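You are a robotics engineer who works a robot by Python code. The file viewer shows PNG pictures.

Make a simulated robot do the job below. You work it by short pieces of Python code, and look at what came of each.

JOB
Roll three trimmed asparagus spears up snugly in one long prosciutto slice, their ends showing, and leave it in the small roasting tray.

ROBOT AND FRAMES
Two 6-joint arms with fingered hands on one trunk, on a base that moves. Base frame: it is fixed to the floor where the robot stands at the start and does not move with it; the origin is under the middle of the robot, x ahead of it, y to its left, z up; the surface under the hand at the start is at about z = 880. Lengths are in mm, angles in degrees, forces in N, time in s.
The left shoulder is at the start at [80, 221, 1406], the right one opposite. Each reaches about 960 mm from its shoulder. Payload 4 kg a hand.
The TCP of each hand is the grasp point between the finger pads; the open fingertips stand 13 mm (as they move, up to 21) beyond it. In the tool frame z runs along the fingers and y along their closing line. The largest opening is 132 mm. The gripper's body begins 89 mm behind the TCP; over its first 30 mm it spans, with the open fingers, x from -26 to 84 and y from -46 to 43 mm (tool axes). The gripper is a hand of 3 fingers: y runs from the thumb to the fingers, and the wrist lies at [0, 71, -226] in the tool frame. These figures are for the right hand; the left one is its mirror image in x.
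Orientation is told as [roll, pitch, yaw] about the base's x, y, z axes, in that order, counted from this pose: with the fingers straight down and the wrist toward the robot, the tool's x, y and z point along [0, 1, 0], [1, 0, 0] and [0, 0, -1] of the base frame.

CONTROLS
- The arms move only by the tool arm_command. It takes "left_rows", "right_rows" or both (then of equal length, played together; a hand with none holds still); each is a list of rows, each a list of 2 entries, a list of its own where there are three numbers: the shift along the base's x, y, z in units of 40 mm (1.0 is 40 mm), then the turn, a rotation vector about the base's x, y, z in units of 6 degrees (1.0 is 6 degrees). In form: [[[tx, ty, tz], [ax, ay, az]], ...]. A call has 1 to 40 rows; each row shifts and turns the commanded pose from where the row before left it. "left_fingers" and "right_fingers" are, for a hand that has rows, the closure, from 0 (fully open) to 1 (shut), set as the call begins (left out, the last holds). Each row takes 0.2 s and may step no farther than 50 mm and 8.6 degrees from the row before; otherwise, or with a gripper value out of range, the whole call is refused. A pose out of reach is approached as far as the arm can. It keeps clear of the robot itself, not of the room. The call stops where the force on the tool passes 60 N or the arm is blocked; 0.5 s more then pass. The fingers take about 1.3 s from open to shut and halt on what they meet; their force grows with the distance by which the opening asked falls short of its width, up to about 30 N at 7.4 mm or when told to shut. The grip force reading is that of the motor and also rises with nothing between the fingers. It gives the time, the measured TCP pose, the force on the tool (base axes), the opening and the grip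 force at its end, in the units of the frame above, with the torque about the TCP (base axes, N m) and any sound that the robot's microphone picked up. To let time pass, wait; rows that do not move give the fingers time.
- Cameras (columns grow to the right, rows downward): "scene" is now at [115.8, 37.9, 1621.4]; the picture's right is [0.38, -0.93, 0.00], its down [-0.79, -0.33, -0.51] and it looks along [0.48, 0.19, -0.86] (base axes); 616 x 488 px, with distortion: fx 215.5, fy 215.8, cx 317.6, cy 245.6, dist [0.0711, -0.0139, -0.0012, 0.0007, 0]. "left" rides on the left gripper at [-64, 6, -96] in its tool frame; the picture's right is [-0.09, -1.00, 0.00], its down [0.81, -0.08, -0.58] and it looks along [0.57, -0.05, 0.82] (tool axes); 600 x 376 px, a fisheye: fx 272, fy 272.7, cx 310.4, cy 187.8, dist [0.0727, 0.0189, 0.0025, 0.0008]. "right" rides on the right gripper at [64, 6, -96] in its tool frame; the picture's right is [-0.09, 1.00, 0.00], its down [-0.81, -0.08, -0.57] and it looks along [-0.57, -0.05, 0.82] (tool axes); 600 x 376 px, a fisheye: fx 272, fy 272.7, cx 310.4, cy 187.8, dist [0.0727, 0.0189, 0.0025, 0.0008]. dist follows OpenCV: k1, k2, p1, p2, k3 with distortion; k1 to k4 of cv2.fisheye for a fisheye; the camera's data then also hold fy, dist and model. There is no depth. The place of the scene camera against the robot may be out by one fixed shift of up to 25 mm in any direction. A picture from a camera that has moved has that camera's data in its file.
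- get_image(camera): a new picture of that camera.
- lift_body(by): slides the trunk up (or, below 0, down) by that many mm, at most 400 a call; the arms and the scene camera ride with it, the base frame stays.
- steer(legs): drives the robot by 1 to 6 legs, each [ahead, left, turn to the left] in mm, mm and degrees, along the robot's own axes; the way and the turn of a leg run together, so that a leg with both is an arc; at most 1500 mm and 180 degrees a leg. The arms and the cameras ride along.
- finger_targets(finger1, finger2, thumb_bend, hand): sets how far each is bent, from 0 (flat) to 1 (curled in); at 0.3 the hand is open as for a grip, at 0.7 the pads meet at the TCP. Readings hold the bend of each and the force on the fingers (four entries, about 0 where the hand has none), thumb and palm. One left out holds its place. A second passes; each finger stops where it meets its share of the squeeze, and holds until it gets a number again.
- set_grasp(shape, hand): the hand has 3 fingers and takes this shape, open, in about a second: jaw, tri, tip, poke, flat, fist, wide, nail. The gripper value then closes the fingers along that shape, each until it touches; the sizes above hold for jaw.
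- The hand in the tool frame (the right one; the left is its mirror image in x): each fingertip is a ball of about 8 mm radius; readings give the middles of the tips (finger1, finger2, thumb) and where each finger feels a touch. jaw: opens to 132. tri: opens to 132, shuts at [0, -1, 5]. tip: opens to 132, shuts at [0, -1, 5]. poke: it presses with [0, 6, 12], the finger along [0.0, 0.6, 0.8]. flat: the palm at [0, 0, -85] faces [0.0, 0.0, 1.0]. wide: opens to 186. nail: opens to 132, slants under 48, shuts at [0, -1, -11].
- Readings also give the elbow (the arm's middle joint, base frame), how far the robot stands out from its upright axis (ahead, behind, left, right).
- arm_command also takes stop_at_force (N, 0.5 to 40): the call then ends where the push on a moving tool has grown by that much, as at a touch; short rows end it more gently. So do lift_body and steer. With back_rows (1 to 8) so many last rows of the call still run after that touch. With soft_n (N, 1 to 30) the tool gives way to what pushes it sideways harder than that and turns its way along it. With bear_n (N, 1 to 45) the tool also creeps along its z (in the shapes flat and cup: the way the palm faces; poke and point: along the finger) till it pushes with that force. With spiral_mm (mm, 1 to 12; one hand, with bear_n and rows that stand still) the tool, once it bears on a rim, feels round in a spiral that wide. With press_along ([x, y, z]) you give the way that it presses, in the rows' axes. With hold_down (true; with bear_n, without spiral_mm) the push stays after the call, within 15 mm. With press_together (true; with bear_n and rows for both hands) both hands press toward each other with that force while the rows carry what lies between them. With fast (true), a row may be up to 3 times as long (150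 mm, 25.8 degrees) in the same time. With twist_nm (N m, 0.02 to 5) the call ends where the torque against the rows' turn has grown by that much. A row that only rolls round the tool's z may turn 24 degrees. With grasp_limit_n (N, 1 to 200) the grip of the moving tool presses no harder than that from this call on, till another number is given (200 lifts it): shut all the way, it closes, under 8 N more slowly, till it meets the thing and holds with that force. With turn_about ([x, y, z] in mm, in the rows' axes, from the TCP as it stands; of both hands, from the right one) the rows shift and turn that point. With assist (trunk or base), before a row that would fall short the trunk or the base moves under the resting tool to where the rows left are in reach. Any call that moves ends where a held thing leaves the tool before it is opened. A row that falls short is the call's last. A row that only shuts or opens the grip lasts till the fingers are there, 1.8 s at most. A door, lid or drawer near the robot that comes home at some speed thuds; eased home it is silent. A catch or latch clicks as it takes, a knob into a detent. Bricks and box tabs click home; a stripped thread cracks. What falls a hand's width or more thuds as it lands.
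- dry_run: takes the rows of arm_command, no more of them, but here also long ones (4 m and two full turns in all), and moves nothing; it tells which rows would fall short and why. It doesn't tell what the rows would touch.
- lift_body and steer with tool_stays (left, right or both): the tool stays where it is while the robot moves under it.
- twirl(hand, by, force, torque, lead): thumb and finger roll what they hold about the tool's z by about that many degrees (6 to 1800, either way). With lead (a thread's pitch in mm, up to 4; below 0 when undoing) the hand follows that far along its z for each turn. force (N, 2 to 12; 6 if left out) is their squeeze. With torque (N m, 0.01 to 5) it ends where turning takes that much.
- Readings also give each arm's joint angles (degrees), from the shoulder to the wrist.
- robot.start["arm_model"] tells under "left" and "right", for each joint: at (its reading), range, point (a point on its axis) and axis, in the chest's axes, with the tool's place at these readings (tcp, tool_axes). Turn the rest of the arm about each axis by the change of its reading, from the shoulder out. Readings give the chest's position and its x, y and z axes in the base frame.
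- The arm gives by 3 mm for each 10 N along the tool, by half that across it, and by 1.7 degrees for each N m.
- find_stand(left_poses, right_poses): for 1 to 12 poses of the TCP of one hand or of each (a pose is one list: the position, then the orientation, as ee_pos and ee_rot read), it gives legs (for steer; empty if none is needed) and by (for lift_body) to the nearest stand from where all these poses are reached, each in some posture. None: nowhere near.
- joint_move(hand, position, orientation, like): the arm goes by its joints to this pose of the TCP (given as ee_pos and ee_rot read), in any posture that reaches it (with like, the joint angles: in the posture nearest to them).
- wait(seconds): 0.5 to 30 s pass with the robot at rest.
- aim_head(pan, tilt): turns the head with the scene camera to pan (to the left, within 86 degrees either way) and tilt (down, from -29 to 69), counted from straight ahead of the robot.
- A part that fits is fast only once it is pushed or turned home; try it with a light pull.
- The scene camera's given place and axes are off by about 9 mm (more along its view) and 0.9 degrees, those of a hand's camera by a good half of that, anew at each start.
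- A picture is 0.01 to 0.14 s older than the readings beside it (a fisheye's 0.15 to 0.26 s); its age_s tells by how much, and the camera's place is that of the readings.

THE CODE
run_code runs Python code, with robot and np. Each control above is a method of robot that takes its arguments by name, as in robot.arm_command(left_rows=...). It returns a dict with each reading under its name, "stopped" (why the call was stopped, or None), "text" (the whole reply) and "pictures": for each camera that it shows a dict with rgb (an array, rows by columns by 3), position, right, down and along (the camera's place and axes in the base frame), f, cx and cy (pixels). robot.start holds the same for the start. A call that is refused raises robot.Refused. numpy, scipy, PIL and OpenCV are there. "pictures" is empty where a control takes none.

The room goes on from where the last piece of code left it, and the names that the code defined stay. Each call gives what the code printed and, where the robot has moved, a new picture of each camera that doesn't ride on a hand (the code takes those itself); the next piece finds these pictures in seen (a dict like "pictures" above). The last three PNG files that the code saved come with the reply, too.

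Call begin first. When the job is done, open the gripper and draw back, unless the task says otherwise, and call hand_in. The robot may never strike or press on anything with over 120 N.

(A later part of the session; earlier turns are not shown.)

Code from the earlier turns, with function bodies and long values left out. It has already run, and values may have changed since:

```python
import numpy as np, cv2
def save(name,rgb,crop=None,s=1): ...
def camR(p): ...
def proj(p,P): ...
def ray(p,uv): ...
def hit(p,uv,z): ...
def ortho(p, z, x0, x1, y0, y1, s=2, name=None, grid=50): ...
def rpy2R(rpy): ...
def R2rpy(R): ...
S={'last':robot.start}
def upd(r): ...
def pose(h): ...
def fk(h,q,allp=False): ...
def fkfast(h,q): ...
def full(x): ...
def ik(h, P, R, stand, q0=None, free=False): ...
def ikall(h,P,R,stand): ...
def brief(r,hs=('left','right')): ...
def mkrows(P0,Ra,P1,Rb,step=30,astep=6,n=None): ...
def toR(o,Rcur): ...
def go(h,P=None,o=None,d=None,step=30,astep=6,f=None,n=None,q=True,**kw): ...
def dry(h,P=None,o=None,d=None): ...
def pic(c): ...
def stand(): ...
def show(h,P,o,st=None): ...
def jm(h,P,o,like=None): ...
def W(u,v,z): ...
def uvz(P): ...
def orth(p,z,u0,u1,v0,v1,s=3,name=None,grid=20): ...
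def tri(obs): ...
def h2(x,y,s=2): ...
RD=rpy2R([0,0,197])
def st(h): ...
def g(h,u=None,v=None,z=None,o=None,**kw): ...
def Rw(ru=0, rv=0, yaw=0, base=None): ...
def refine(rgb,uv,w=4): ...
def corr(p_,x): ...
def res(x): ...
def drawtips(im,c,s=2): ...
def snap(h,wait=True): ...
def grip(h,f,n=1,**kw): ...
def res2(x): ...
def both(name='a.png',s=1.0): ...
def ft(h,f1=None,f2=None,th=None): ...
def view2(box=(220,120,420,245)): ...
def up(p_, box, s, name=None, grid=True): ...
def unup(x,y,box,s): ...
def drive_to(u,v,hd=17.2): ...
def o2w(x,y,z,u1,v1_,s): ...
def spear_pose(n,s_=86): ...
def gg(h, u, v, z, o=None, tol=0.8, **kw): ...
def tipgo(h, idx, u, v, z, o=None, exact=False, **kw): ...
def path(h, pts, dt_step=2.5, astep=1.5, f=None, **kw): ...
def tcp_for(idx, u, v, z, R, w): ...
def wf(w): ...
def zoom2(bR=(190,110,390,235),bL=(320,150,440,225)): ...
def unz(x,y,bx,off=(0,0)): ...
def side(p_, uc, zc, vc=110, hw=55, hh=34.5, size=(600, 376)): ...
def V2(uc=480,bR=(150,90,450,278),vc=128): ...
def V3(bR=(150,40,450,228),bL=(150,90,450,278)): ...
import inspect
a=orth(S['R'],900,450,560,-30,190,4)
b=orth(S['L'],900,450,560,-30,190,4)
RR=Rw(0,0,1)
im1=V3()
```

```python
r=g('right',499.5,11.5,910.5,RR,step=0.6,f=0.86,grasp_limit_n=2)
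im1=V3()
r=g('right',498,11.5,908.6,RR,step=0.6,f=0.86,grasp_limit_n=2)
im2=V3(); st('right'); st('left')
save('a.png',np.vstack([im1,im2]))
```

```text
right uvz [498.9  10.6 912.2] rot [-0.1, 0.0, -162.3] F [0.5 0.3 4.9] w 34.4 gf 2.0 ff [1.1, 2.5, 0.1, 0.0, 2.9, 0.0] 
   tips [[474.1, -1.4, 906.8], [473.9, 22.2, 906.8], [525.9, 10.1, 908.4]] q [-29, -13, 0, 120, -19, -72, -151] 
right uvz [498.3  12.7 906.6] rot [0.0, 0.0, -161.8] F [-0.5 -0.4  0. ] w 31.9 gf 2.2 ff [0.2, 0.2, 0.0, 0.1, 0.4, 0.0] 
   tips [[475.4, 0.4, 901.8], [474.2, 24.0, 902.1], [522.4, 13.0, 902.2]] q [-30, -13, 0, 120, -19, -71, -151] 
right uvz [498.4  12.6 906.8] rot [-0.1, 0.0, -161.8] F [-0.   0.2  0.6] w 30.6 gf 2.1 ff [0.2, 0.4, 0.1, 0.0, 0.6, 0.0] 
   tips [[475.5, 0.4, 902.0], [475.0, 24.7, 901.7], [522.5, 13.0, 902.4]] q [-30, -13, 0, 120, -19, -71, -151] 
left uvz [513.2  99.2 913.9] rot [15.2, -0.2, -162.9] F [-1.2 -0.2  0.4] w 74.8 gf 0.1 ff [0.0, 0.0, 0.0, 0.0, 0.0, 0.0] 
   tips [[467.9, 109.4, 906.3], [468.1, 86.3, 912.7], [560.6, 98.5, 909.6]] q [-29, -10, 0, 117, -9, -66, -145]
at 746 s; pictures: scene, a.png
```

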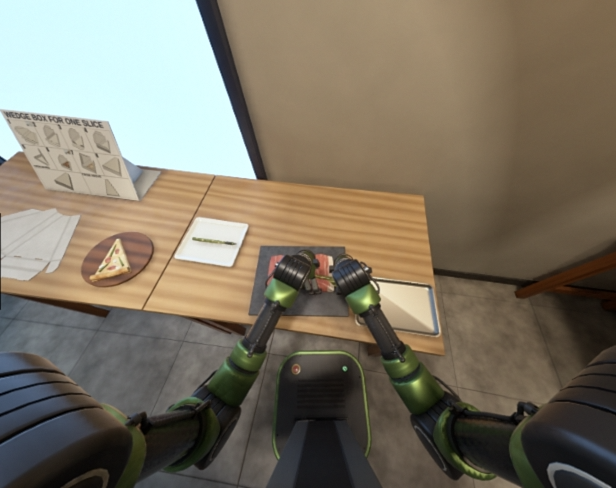

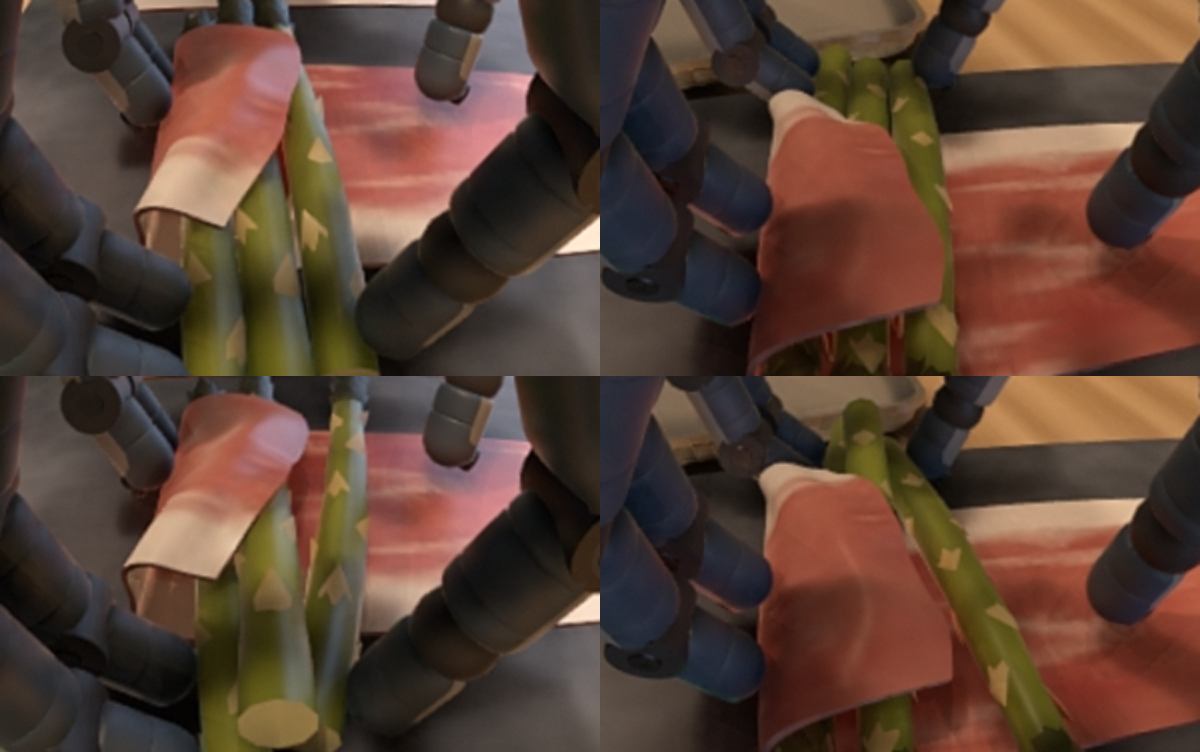

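```python
a=orth(S['R'],900,450,570,-30,190,4); b=orth(S['L'],900,450,570,-30,190,4)
save('a.png',np.vstack([a,b]))
save('b.png',np.hstack([S['R']['rgb'][::-1,::-1],S['L']['rgb'][::-1,::-1]]))
```

```text
at 746 s; pictures: a.png, b.png
```

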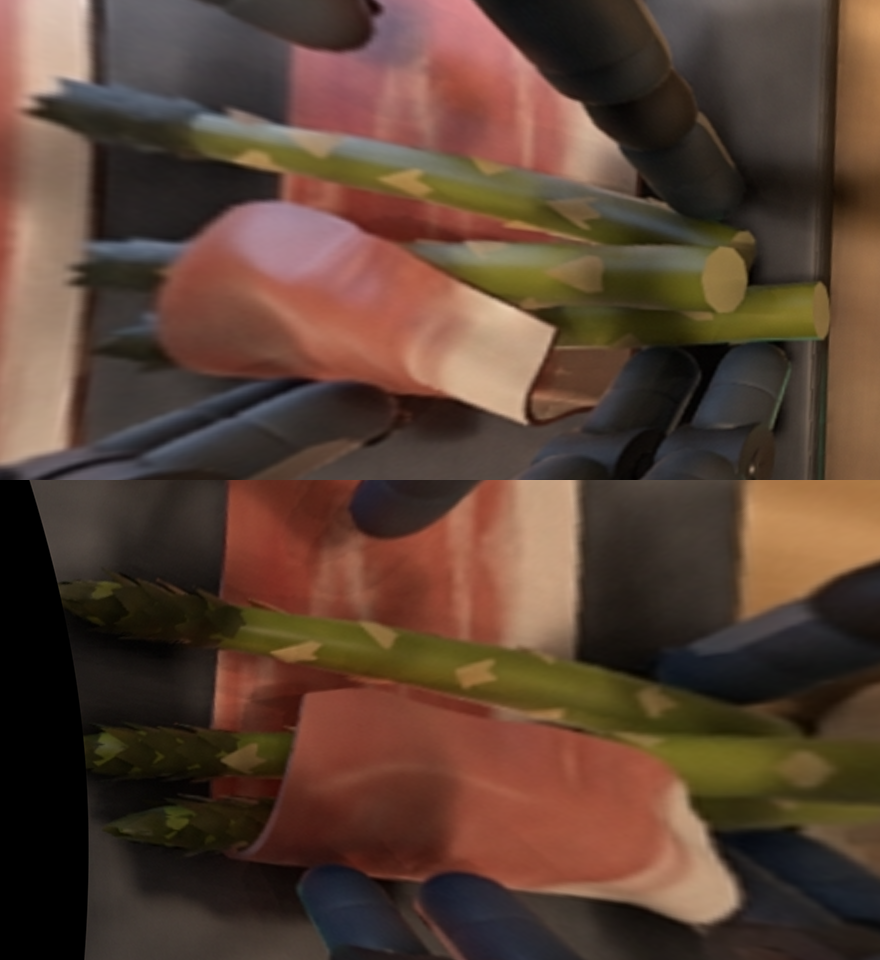

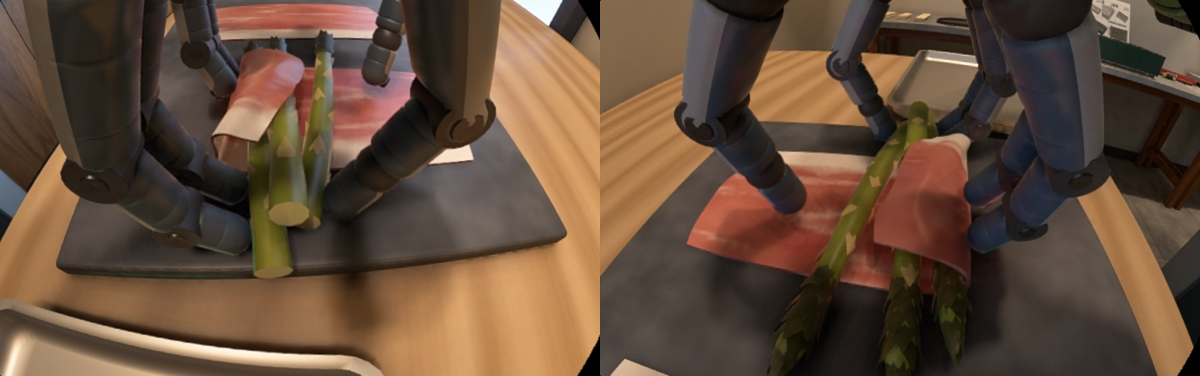

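```python
r=g('right',495.5,12,908.2,RR,step=0.7,f=0.87,grasp_limit_n=3)
r=grip('right',0.87,n=4,grasp_limit_n=3)
im1=V3(); st('right'); st('left')
a=orth(S['R'],900,450,570,-30,190,3); b=orth(S['L'],900,450,570,-30,190,3)
save('a.png',im1); save('b.png',np.hstack([a,b]))
```

```text
right uvz [496.   10.3 907.6] rot [0.0, 0.0, -161.8] F [-0.2  0.4  0.2] w 27.1 gf 2.7 ff [1.6, 0.9, 0.0, 0.0, 2.4, 0.1] 
   tips [[476.0, -2.9, 902.7], [474.6, 22.1, 902.1], [517.9, 10.4, 903.4]] q [-30, -14, 0, 120, -19, -71, -151] 
right uvz [495.8  10.4 907.7] rot [0.0, 0.0, -161.8] F [0.9 0.1 0.8] w 27.1 gf 3.0 ff [1.7, 1.1, 0.0, 0.0, 2.4, 0.1] 
   tips [[475.8, -2.8, 902.8], [474.5, 22.2, 902.2], [517.7, 10.5, 903.5]] q [-30, -14, 0, 120, -19, -71, -151] 
left uvz [513.2  99.2 913.9] rot [15.2, -0.2, -162.9] F [-0.3  0.1  0.8] w 74.8 gf 0.0 ff [0.1, 0.0, 0.0, 0.0, 0.0, 0.1] 
   tips [[467.9, 109.4, 906.3], [468.1, 86.3, 912.7], [560.6, 98.5, 909.6]] q [-29, -10, 0, 117, -9, -66, -145]
at 752 s; pictures: scene, a.png, b.png
```

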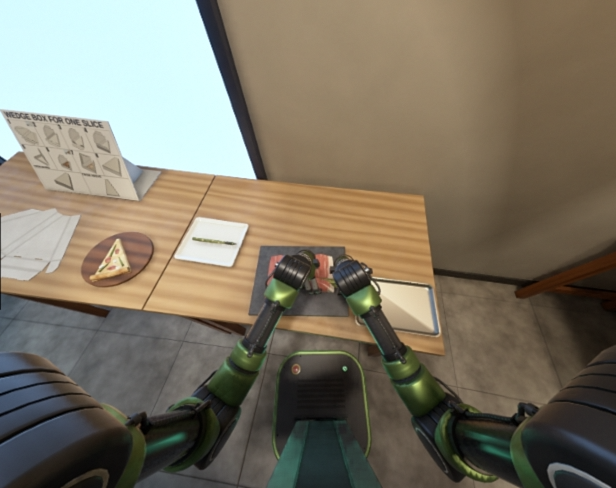

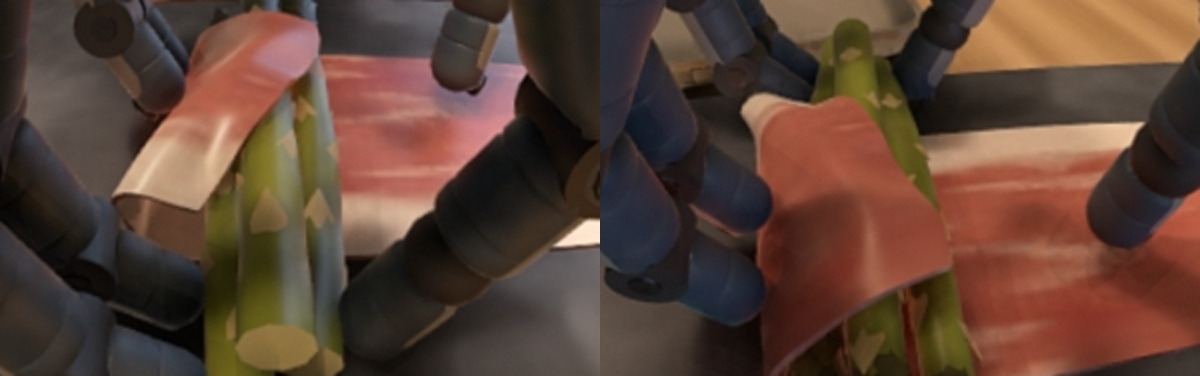

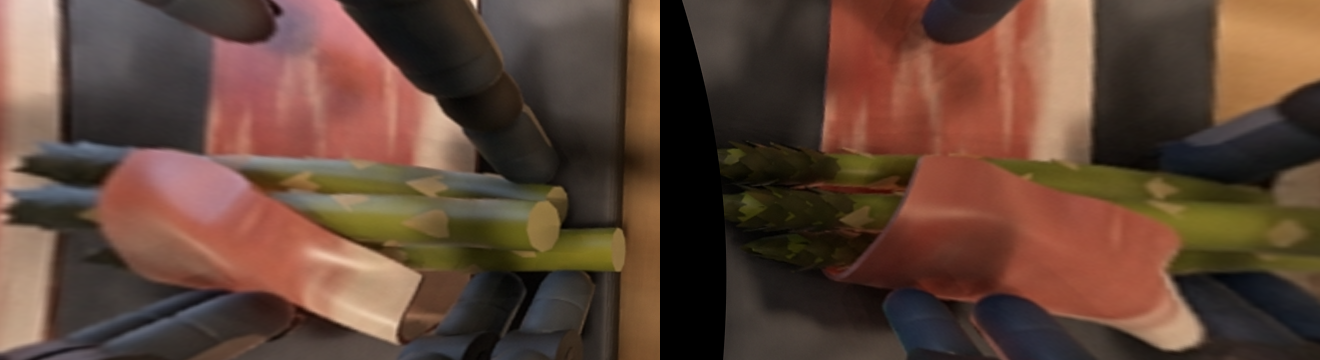

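```python
im1=V3()
save('a.png',S['R']['rgb'][::-1,::-1],(150,0,450,300),3)
save('b.png',S['L']['rgb'][::-1,::-1],(150,76,450,376),3)
```

```text
at 755 s; pictures: scene, a.png, b.png
```

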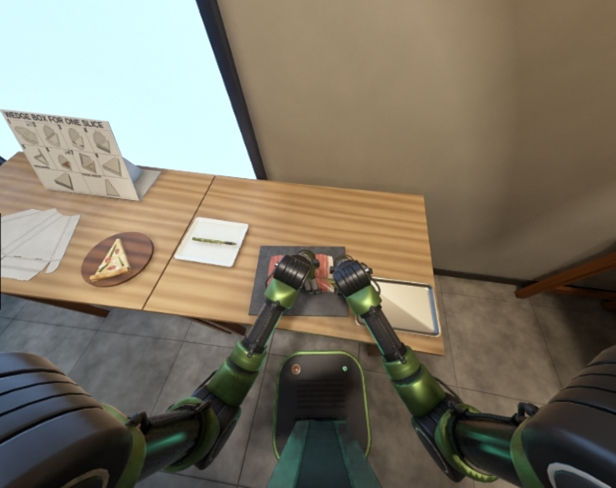

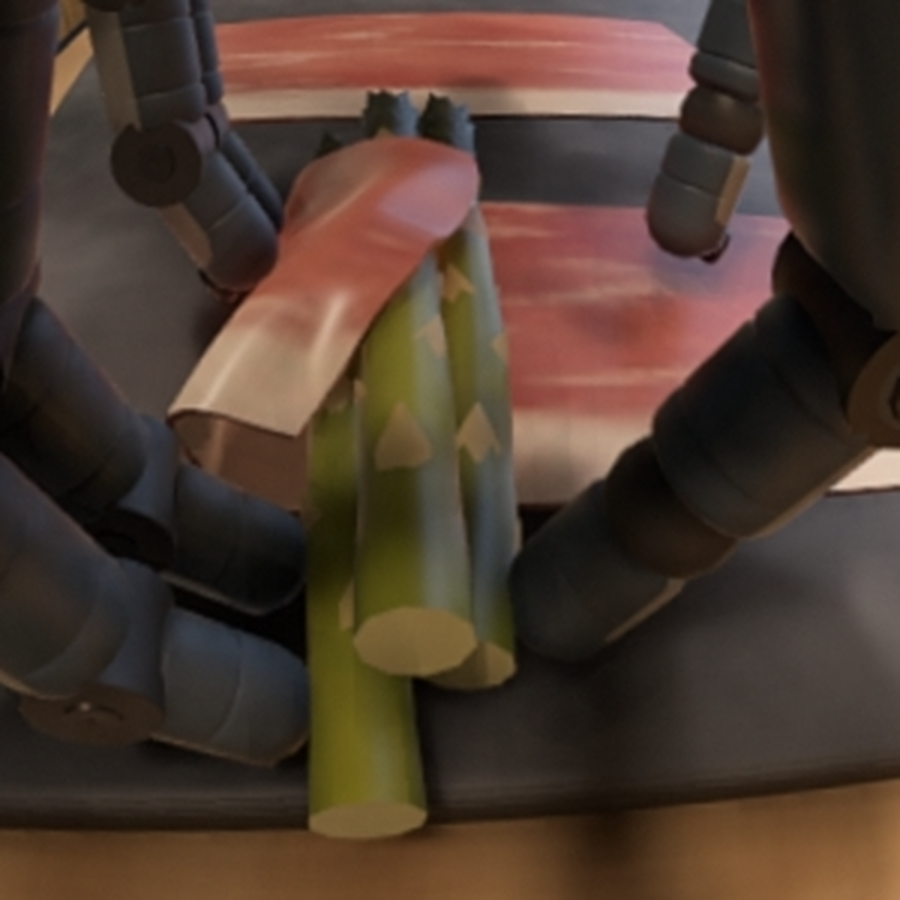

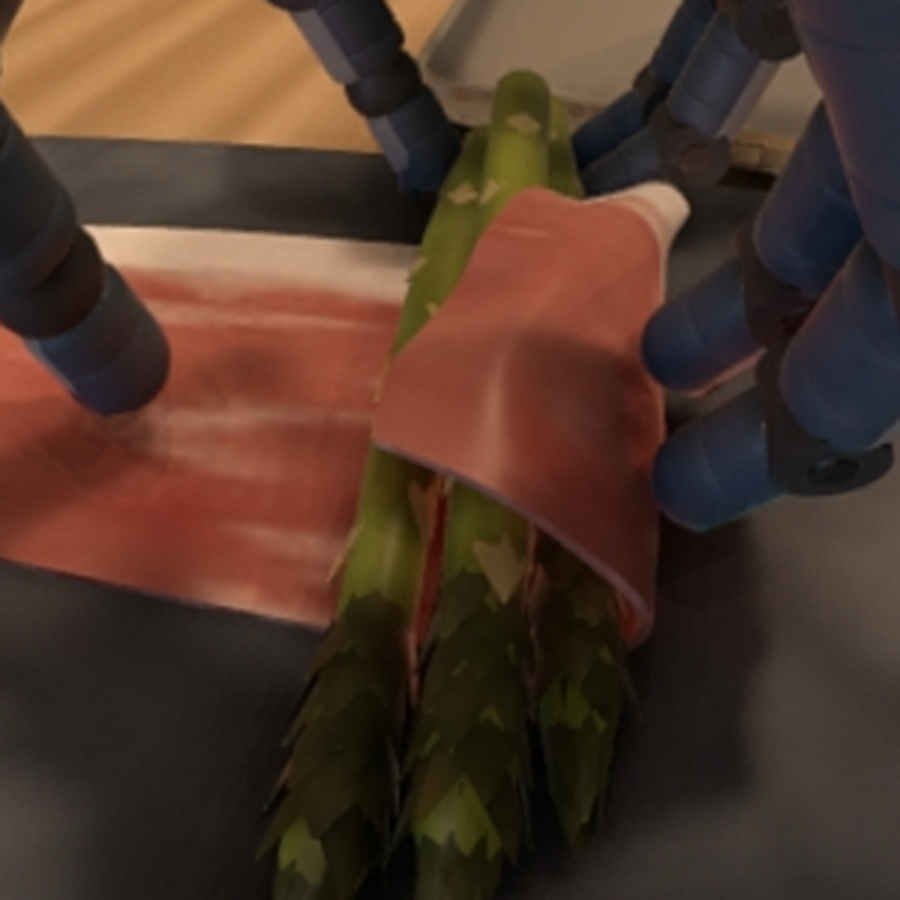

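```python
bxR=(150,0,450,300); bxL=(150,76,450,376)
def T2(pr_,pl_):
    X_,e_=tri([(S['R'],unup(*pr_,bxR,3)),(S['L'],unup(*pl_,bxL,3))]); return np.round(uvz(X_),1),e_
print('left corner',T2((476,165),(375,440)))
print('right apex',T2((170,412),(688,205)))
print('T butt top',T2((415,607),(522,70)))
for zz in (905,910,915):
    print(zz,'right corner',np.round(uvz(hit(S['R'],unup(297,433,bxR,3),zz)).ravel(),1) if hit(S['R'],unup(297,433,bxR,3),zz).ndim==1 else np.round(uvz(hit(S['R'],unup(297,433,bxR,3),zz)[0]),1))
for ru_,v_ in ((-25,80),(-25,70),(-30,70),(-35,65),(-35,58)):
    print(ru_,v_); dry('left',W(508,v_,915),Rw(ru_,0,0))
```

```text
left corner (array([516. , 114.5, 913.2]), [0.3, 0.5])
right apex (array([460.2,  43.2, 913.3]), [0.2, 0.2])
T butt top (array([4.945e+02, 1.000e-01, 9.225e+02]), [1.6, 0.7])
905 right corner [478.7  44.9 905. ]
910 right corner [479.3  39.9 910. ]
915 right corner [479.9  35.  915. ]
-25 80
every row is in reach
left fingertips at the last pose, as now bent (base frame): [[416.0, 221.0, 906.0], [423.0, 200.0, 916.0], [507.0, 238.0, 912.0]]
-25 70
every row is in reach
left fingertips at the last pose, as now bent (base frame): [[419.0, 212.0, 906.0], [426.0, 191.0, 916.0], [510.0, 229.0, 912.0]]
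-30 70
every row is in reach
left fingertips at the last pose, as now bent (base frame): [[420.0, 211.0, 905.0], [426.0, 191.0, 917.0], [510.0, 228.0, 913.0]]
-35 65
every row is in reach
left fingertips at the last pose, as now bent (base frame): [[421.0, 205.0, 905.0], [427.0, 186.0, 918.0], [512.0, 223.0, 913.0]]
-35 58
every row is in reach
left fingertips at the last pose, as now bent (base frame): [[423.0, 199.0, 905.0], [429.0, 180.0, 918.0], [514.0, 217.0, 913.0]]
at 758 s; pictures: scene
```

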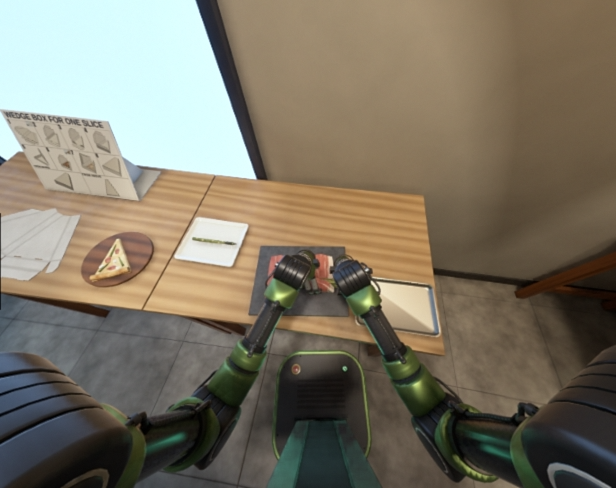

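```python
for ru_,v_,yw_ in ((0,30,0),(-10,60,0),(-10,70,0),(-15,65,0),(-15,72,0),(-20,65,0)):
    print('--',ru_,v_,yw_); dry('left',W(500,v_,912),Rw(ru_,0,yw_))
```

```text
-- 0 30 0
left hand would fall short: row 2 (row 2: the arm would meet the other arm; short by 35.0 mm and 8.0 degrees; no clear posture reaches the last pose from here; it does with the base -71.0 mm ahead and -71.0 to the left; it does with the tool turned by [-14.0, -26.0, 0.0] degrees about the base axes; with assist the robot looks for a place from which the rows are in reach)
left fingertips at the last pose, as now bent (base frame): [[422.0, 174.0, 908.0], [429.0, 151.0, 908.0], [514.0, 190.0, 909.0]]
-- -10 60 0
every row is in reach
left fingertips at the last pose, as now bent (base frame): [[414.0, 202.0, 906.0], [421.0, 179.0, 910.0], [505.0, 218.0, 909.0]]
-- -10 70 0
every row is in reach
left fingertips at the last pose, as now bent (base frame): [[411.0, 211.0, 906.0], [418.0, 189.0, 910.0], [502.0, 227.0, 909.0]]
-- -15 65 0
every row is in reach
left fingertips at the last pose, as now bent (base frame): [[413.0, 206.0, 905.0], [419.0, 184.0, 911.0], [504.0, 222.0, 909.0]]
-- -15 72 0
every row is in reach
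left fingertips at the last pose, as now bent (base frame): [[411.0, 213.0, 905.0], [417.0, 190.0, 911.0], [502.0, 229.0, 909.0]]
-- -20 65 0
every row is in reach
left fingertips at the last pose, as now bent (base frame): [[413.0, 205.0, 904.0], [419.0, 184.0, 912.0], [504.0, 222.0, 909.0]]
at 761 s; pictures: scene
```

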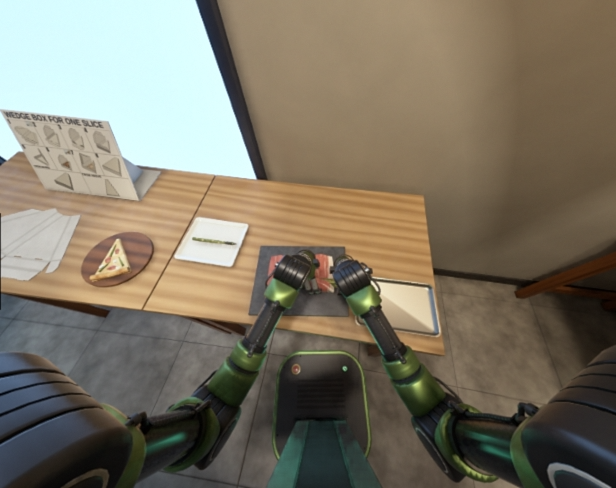

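```python
RL=Rw(-10,0,0)
r=path('left',[(507,84,912.5,Rw(-13,0,0)),(501,69,910.5,RL)],dt_step=2.2,astep=1)
im1=V3(); st('right')
save('a.png',im1)
save('b.png',np.hstack([S['R']['rgb'][::-1,::-1],S['L']['rgb'][::-1,::-1]]))
```

```text
left uvz [501.   68.8 911.5] rot [9.6, 0.1, -162.9] F [ 0.6  0.3 -0.2] w 74.8 gf 0.1 ff [0.0, 0.1, 0.1, 0.1, 0.0, 0.1] 
   tips [[455.7, 79.8, 904.7], [455.9, 56.1, 908.8], [548.4, 68.5, 907.4]] q [-38, -8, 0, 115, -18, -71, -138] 
right uvz [495.8  10.3 907.6] rot [0.0, 0.0, -161.8] F [-0.2  0.6 -0.2] w 27.2 gf 2.8 ff [1.5, 0.9, 0.1, 0.0, 2.3, 0.0] 
   tips [[475.7, -2.9, 902.7], [474.4, 22.1, 902.1], [517.1, 11.0, 903.5]] q [-30, -14, 0, 120, -19, -71, -151]
at 768 s; pictures: scene, a.png, b.png
```

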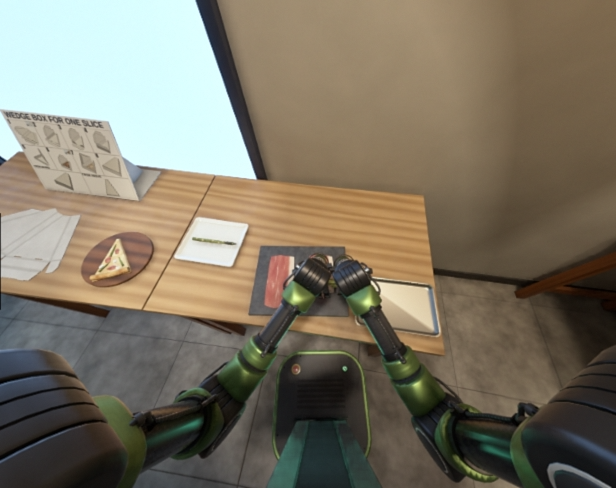

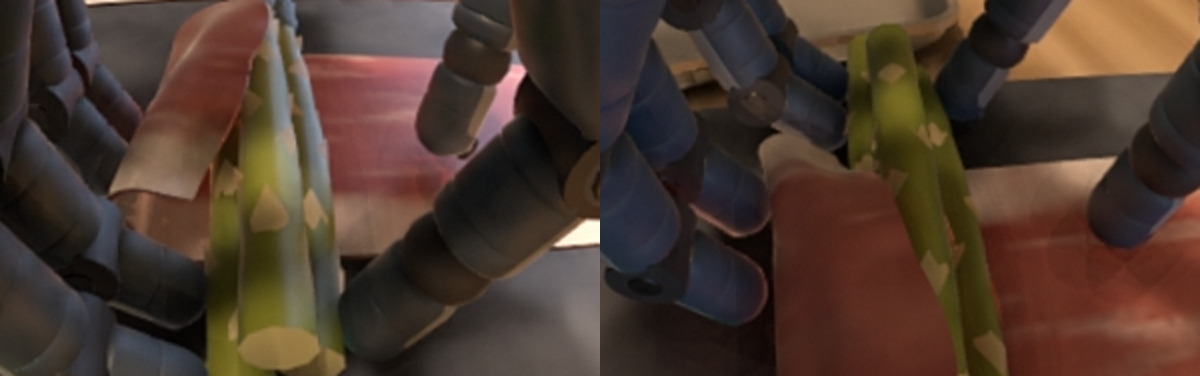

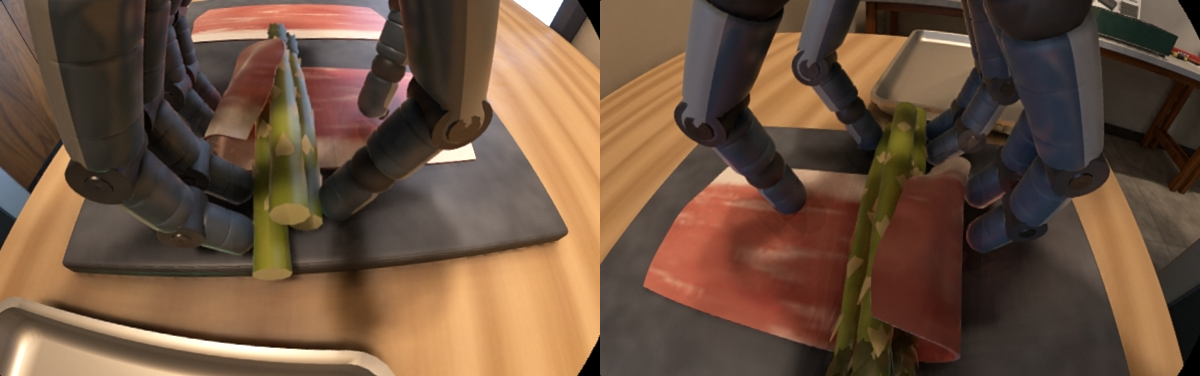

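```python
save('a.png',S['R']['rgb'][::-1,::-1],(150,0,450,300),3)
save('b.png',S['L']['rgb'][::-1,::-1],(150,76,450,376),3)
```

```text
at 768 s; pictures: a.png, b.png
```

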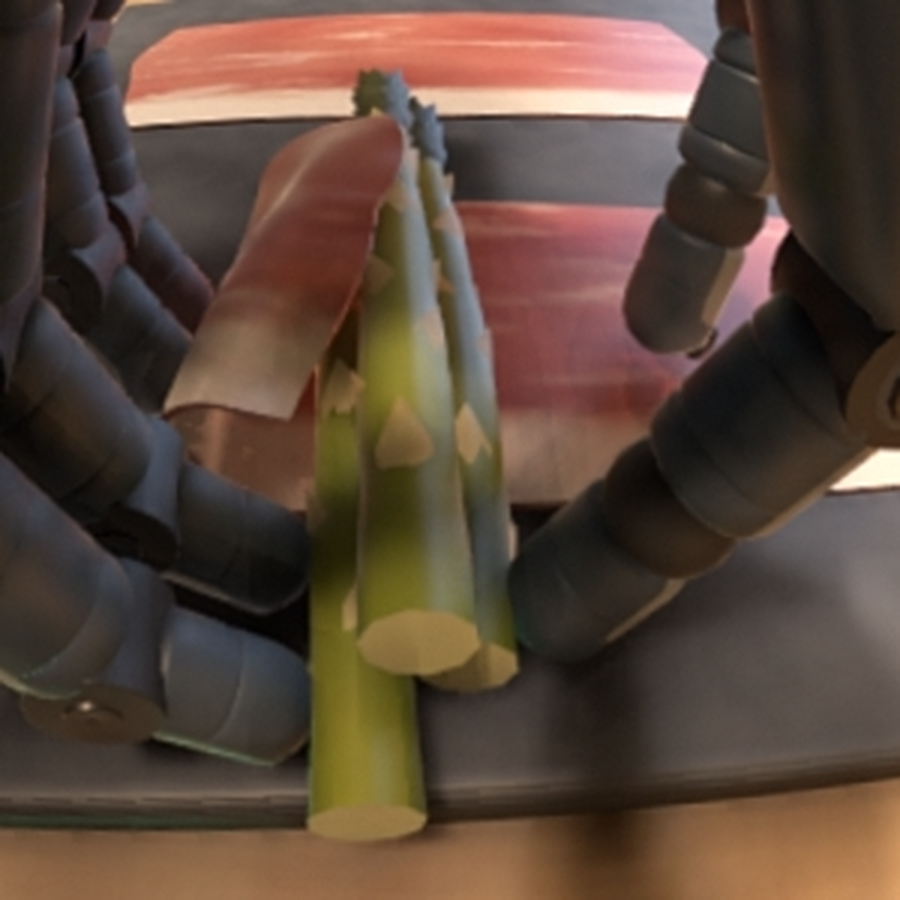

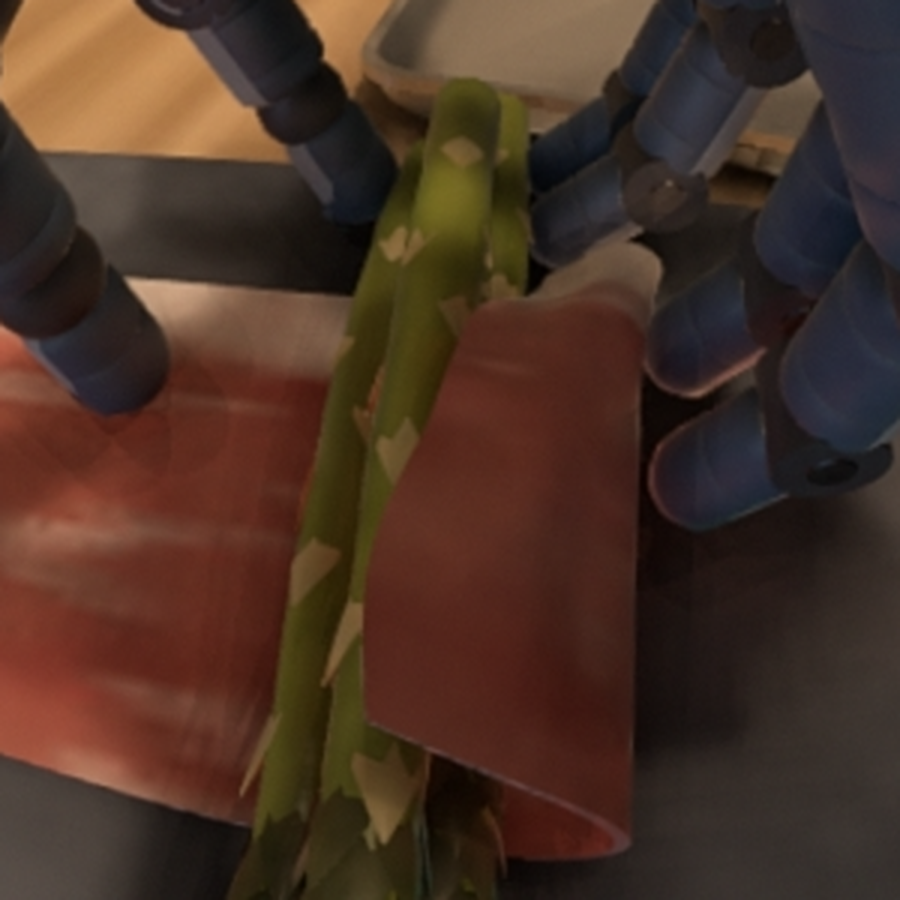

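```python
r=path('left',[(503,68.5,910,RL),(510,68.5,914,RL)],dt_step=1.5,astep=1)
im1=V3((150,0,450,188),(150,130,450,318))
save('a.png',im1)
```

```text
left uvz [510.8  69.  915.2] rot [9.6, 0.1, -162.9] F [-0.4  0.1 -0.6] w 74.8 gf 0.0 ff [0.1, 0.0, 0.1, 0.1, 0.1, 0.1] 
   tips [[465.5, 79.9, 908.4], [465.7, 56.3, 912.5], [558.2, 68.7, 911.1]] q [-37, -6, 0, 114, -18, -71, -139]
at 774 s; pictures: scene, a.png
```

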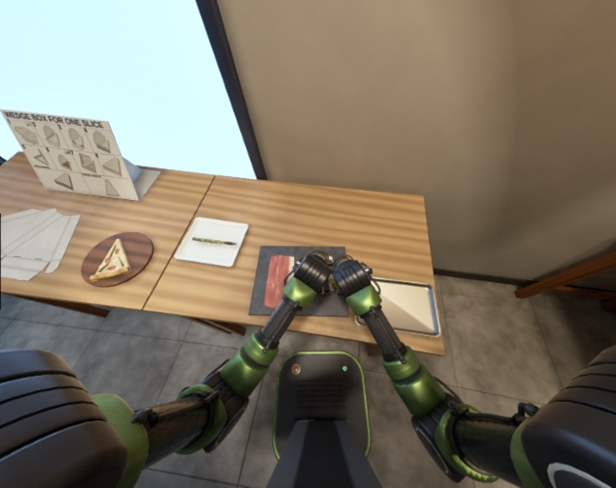

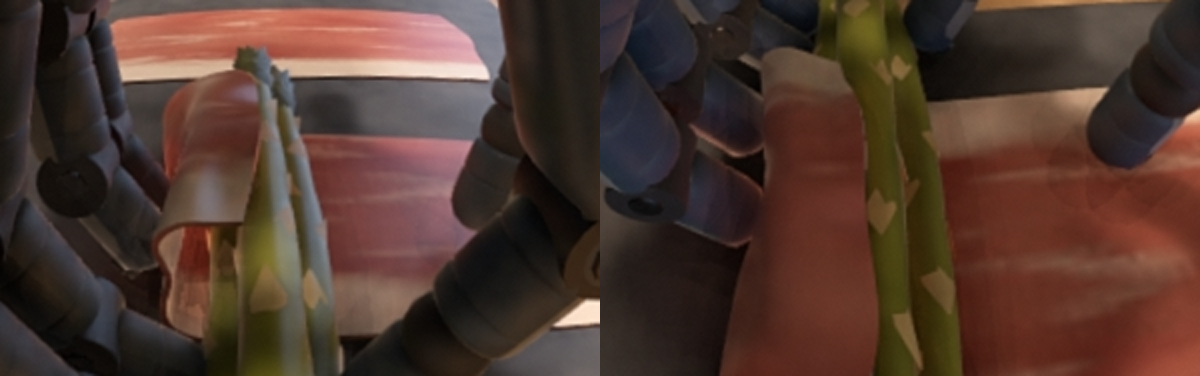

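```python
save('a.png',S['R']['rgb'][::-1,::-1],(190,10,370,190),5)
save('b.png',S['L']['rgb'][::-1,::-1],(200,126,450,376),3.6)
save('c.png',side(S['R'],490,912,38,hw=40,hh=25,size=(960,600)))
```

```text
at 774 s; pictures: a.png, b.png, c.png
```

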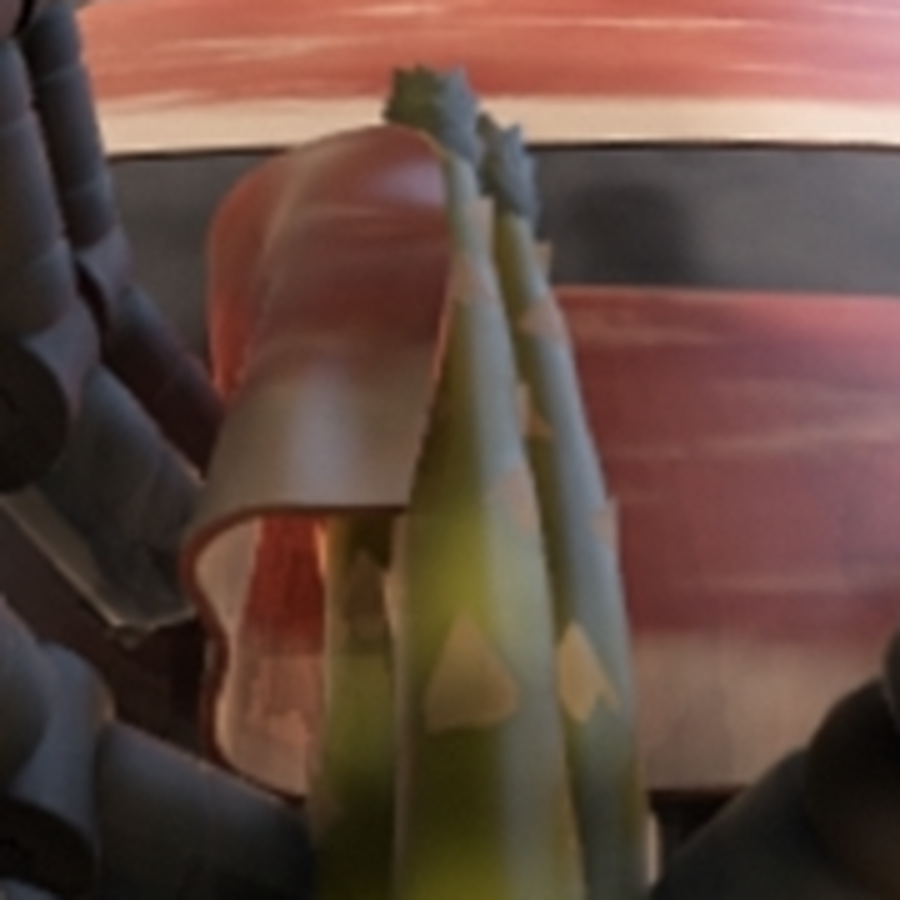

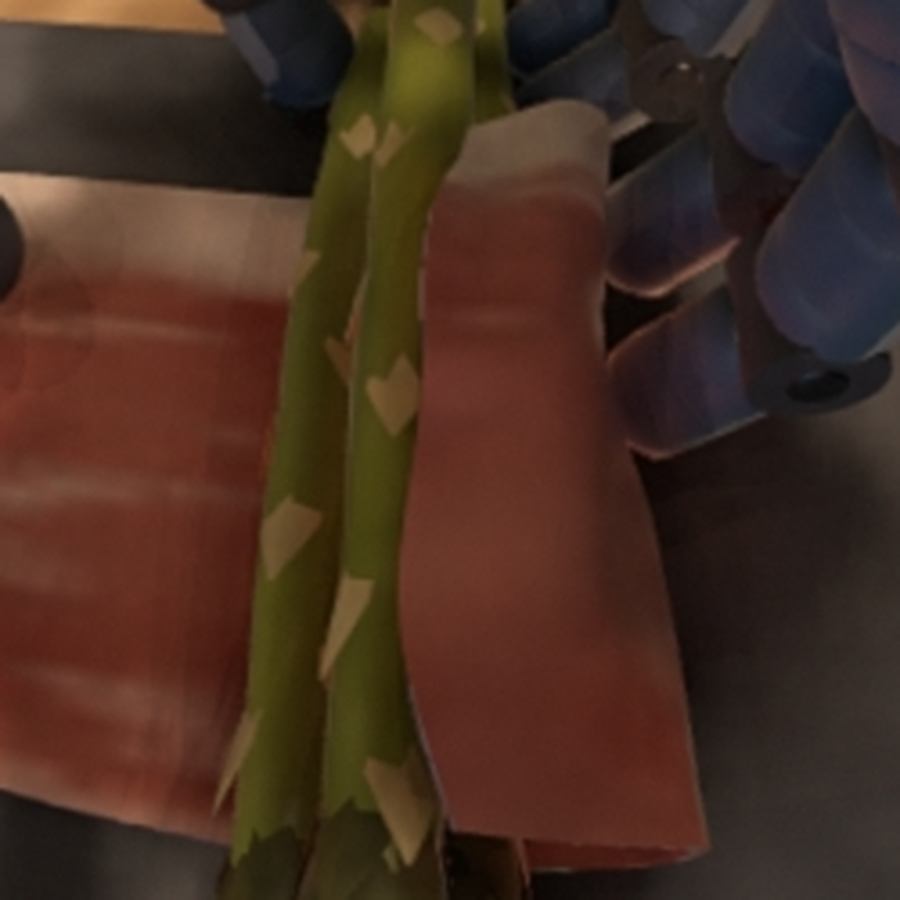

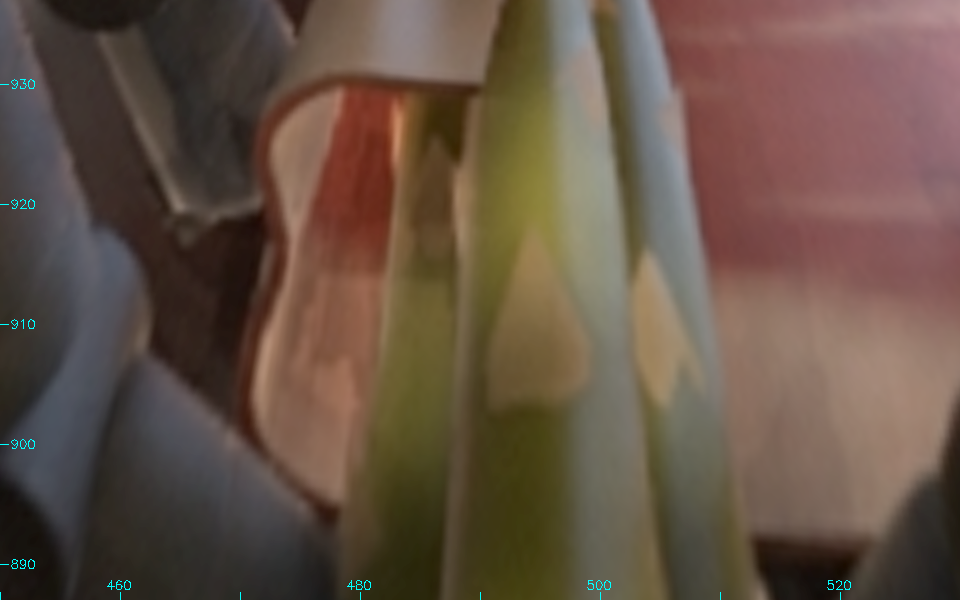

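```python
RL=Rw(-3,-5,0)
P1=tcp_for('f',453,72,909,Rw(-8,-2,0),74.8); P2=tcp_for('f',450,79,903.2,RL,74.8); print(P1,P2)
dry('left',W(*P2),RL); dry('left',W(*(P2+[24,0,0])),RL)
```

```text
[498.39942243  72.6958655  915.53974117] [494.99129674  79.26167978 912.14844911]
every row is in reach
left fingertips at the last pose, as now bent (base frame): [[404.0, 218.0, 902.0], [411.0, 195.0, 904.0], [495.0, 233.0, 912.0]]
every row is in reach
left fingertips at the last pose, as now bent (base frame): [[427.0, 225.0, 902.0], [434.0, 202.0, 904.0], [518.0, 240.0, 912.0]]
at 776 s; pictures: scene
```

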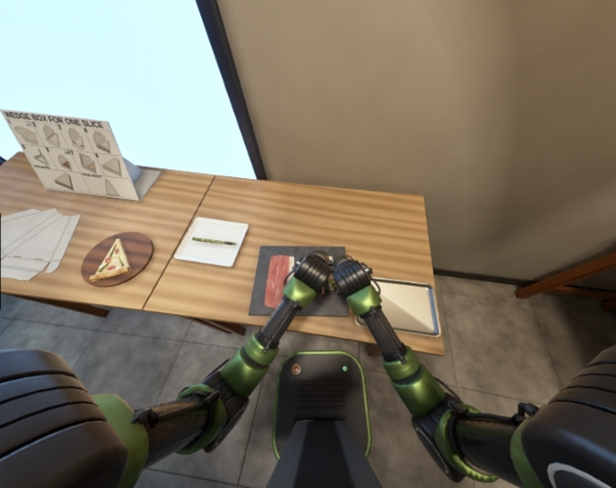

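```python
r=path('left',[(*P1,Rw(-8,-2,0)),(*(P2+[0,0,1]),RL)],dt_step=2,astep=1)
im1=V3((150,0,450,188),(150,130,450,318)); st('left')
save('a.png',im1)
save('b.png',np.hstack([S['R']['rgb'][::-1,::-1],S['L']['rgb'][::-1,::-1]]))
```

```text
left uvz [494.2  78.6 912.7] rot [3.7, 4.4, -163.1] F [ 0.   0.8 -0.3] w 74.8 gf 0.0 ff [0.1, 0.0, 0.1, 0.0, 0.0, 0.0] 
   tips [[449.5, 90.4, 903.7], [449.5, 66.4, 905.3], [541.8, 78.6, 912.1]] q [-43, -9, 0, 116, -27, -72, -136] 
left uvz [494.3  78.5 912.7] rot [3.6, 4.5, -163.1] F [ 0.2 -0.9  0.2] w 74.8 gf 0.1 ff [0.0, 0.0, 0.0, 0.1, 0.0, 0.0] 
   tips [[449.6, 90.3, 903.6], [449.6, 66.3, 905.2], [541.8, 78.5, 912.2]] q [-43, -9, 0, 116, -28, -72, -136]
at 782 s; pictures: scene, a.png, b.png
```

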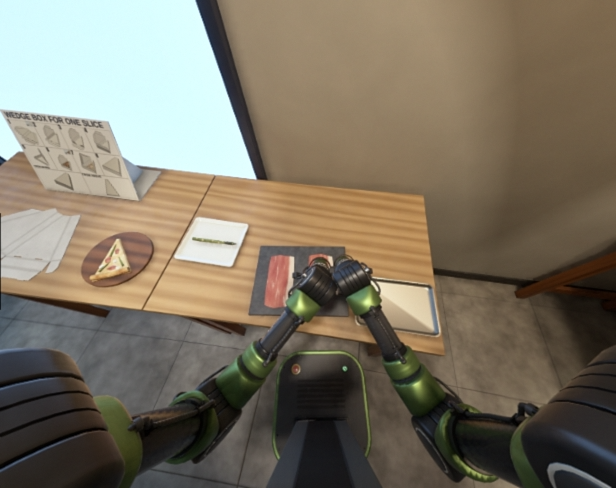

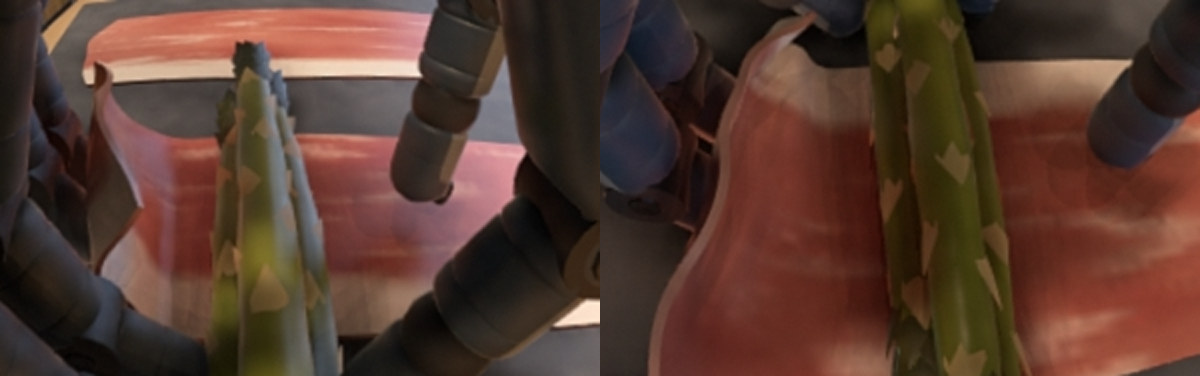

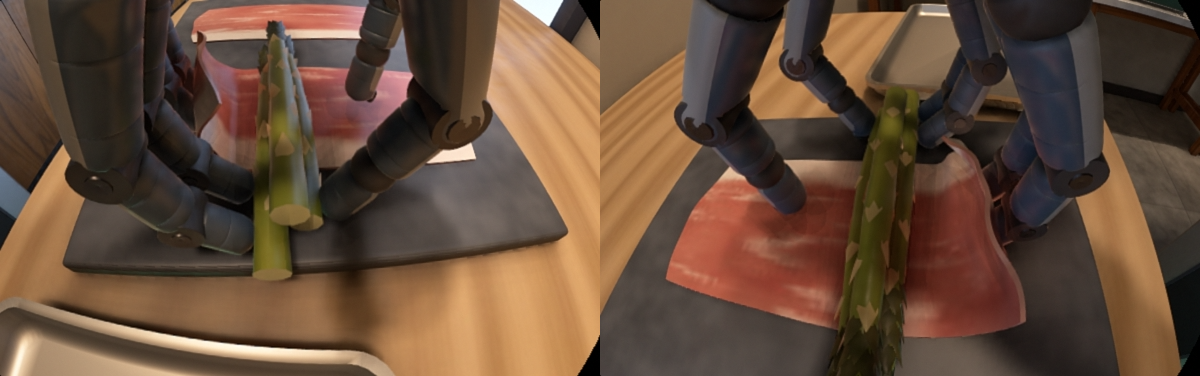

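```python
VV=lambda: V3((150,0,450,188),(150,130,450,318))
r=g('left',505,78.5,912,RL,step=1.8)
im1=VV()
r=g('left',513,78.5,914,RL,step=1.8)
im2=VV()
save('a.png',np.vstack([im1,im2]))
```

```text
left uvz [494.3  78.5 912.7] rot [3.6, 4.5, -163.1] F [-0.2  0.7  0.9] w 74.8 gf 0.1 ff [0.1, 0.0, 0.1, 0.0, 0.0, 0.0] 
   tips [[449.6, 90.3, 903.6], [449.6, 66.3, 905.2], [541.8, 78.5, 912.2]] q [-43, -9, 0, 116, -28, -72, -136] 
   !! short by 10.8
clock: 785.7
left_ee_pos: [449.7, 219.6, 912.7]
left_ee_rot: [3.6, 4.5, -163.1]
left_ft_force: [-0.4, 0.6, 0.9]
left_torque: [-0.02, -0.02, 0.0]
left_width: 74.8
left_finger_force: 0.1
left_shape: jaw
left_bend: [0.47, 0.48, 0.47]
left_finger forces: [0.1, 0.0, 0.1, 0.0, 0.0, 0.0]
left_fingertips: [[-12.0, 45.3, 4.8], [12.0, 45.1, 4.7], [-0.3, -47.4, 4.2]]
left_joint angles: [-42.8, -8.9, 0.0, 116
left uvz [494.3  78.5 912.7] rot [3.6, 4.5, -163.1] F [-0.5 -0.9  0.7] w 74.8 gf 0.0 ff [0.1, 0.1, 0.0, 0.1, 0.1, 0.0] 
   tips [[449.6, 90.3, 903.6], [449.6, 66.3, 905.2], [541.8, 78.5, 912.2]] q [-43, -9, 0, 116, -28, -72, -136] 
   !! short by 18.8
clock: 789.3
left_ee_pos: [449.7, 219.6, 912.7]
left_ee_rot: [3.6, 4.5, -163.1]
left_ft_force: [-0.2, -1.0, 0.7]
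left_torque: [0.02, -0.03, 0.01]
left_width: 74.8
left_finger_force: 0.0
left_shape: jaw
left_bend: [0.47, 0.48, 0.47]
left_finger forces: [0.1, 0.1, 0.0, 0.1, 0.1, 0.0]
left_fingertips: [[-12.0, 45.3, 4.8], [12.0, 45.1, 4.7], [-0.3, -47.4, 4.2]]
left_joint angles: [-42.8, -8.9, 0.0, 11
at 791 s; pictures: scene, a.png
```

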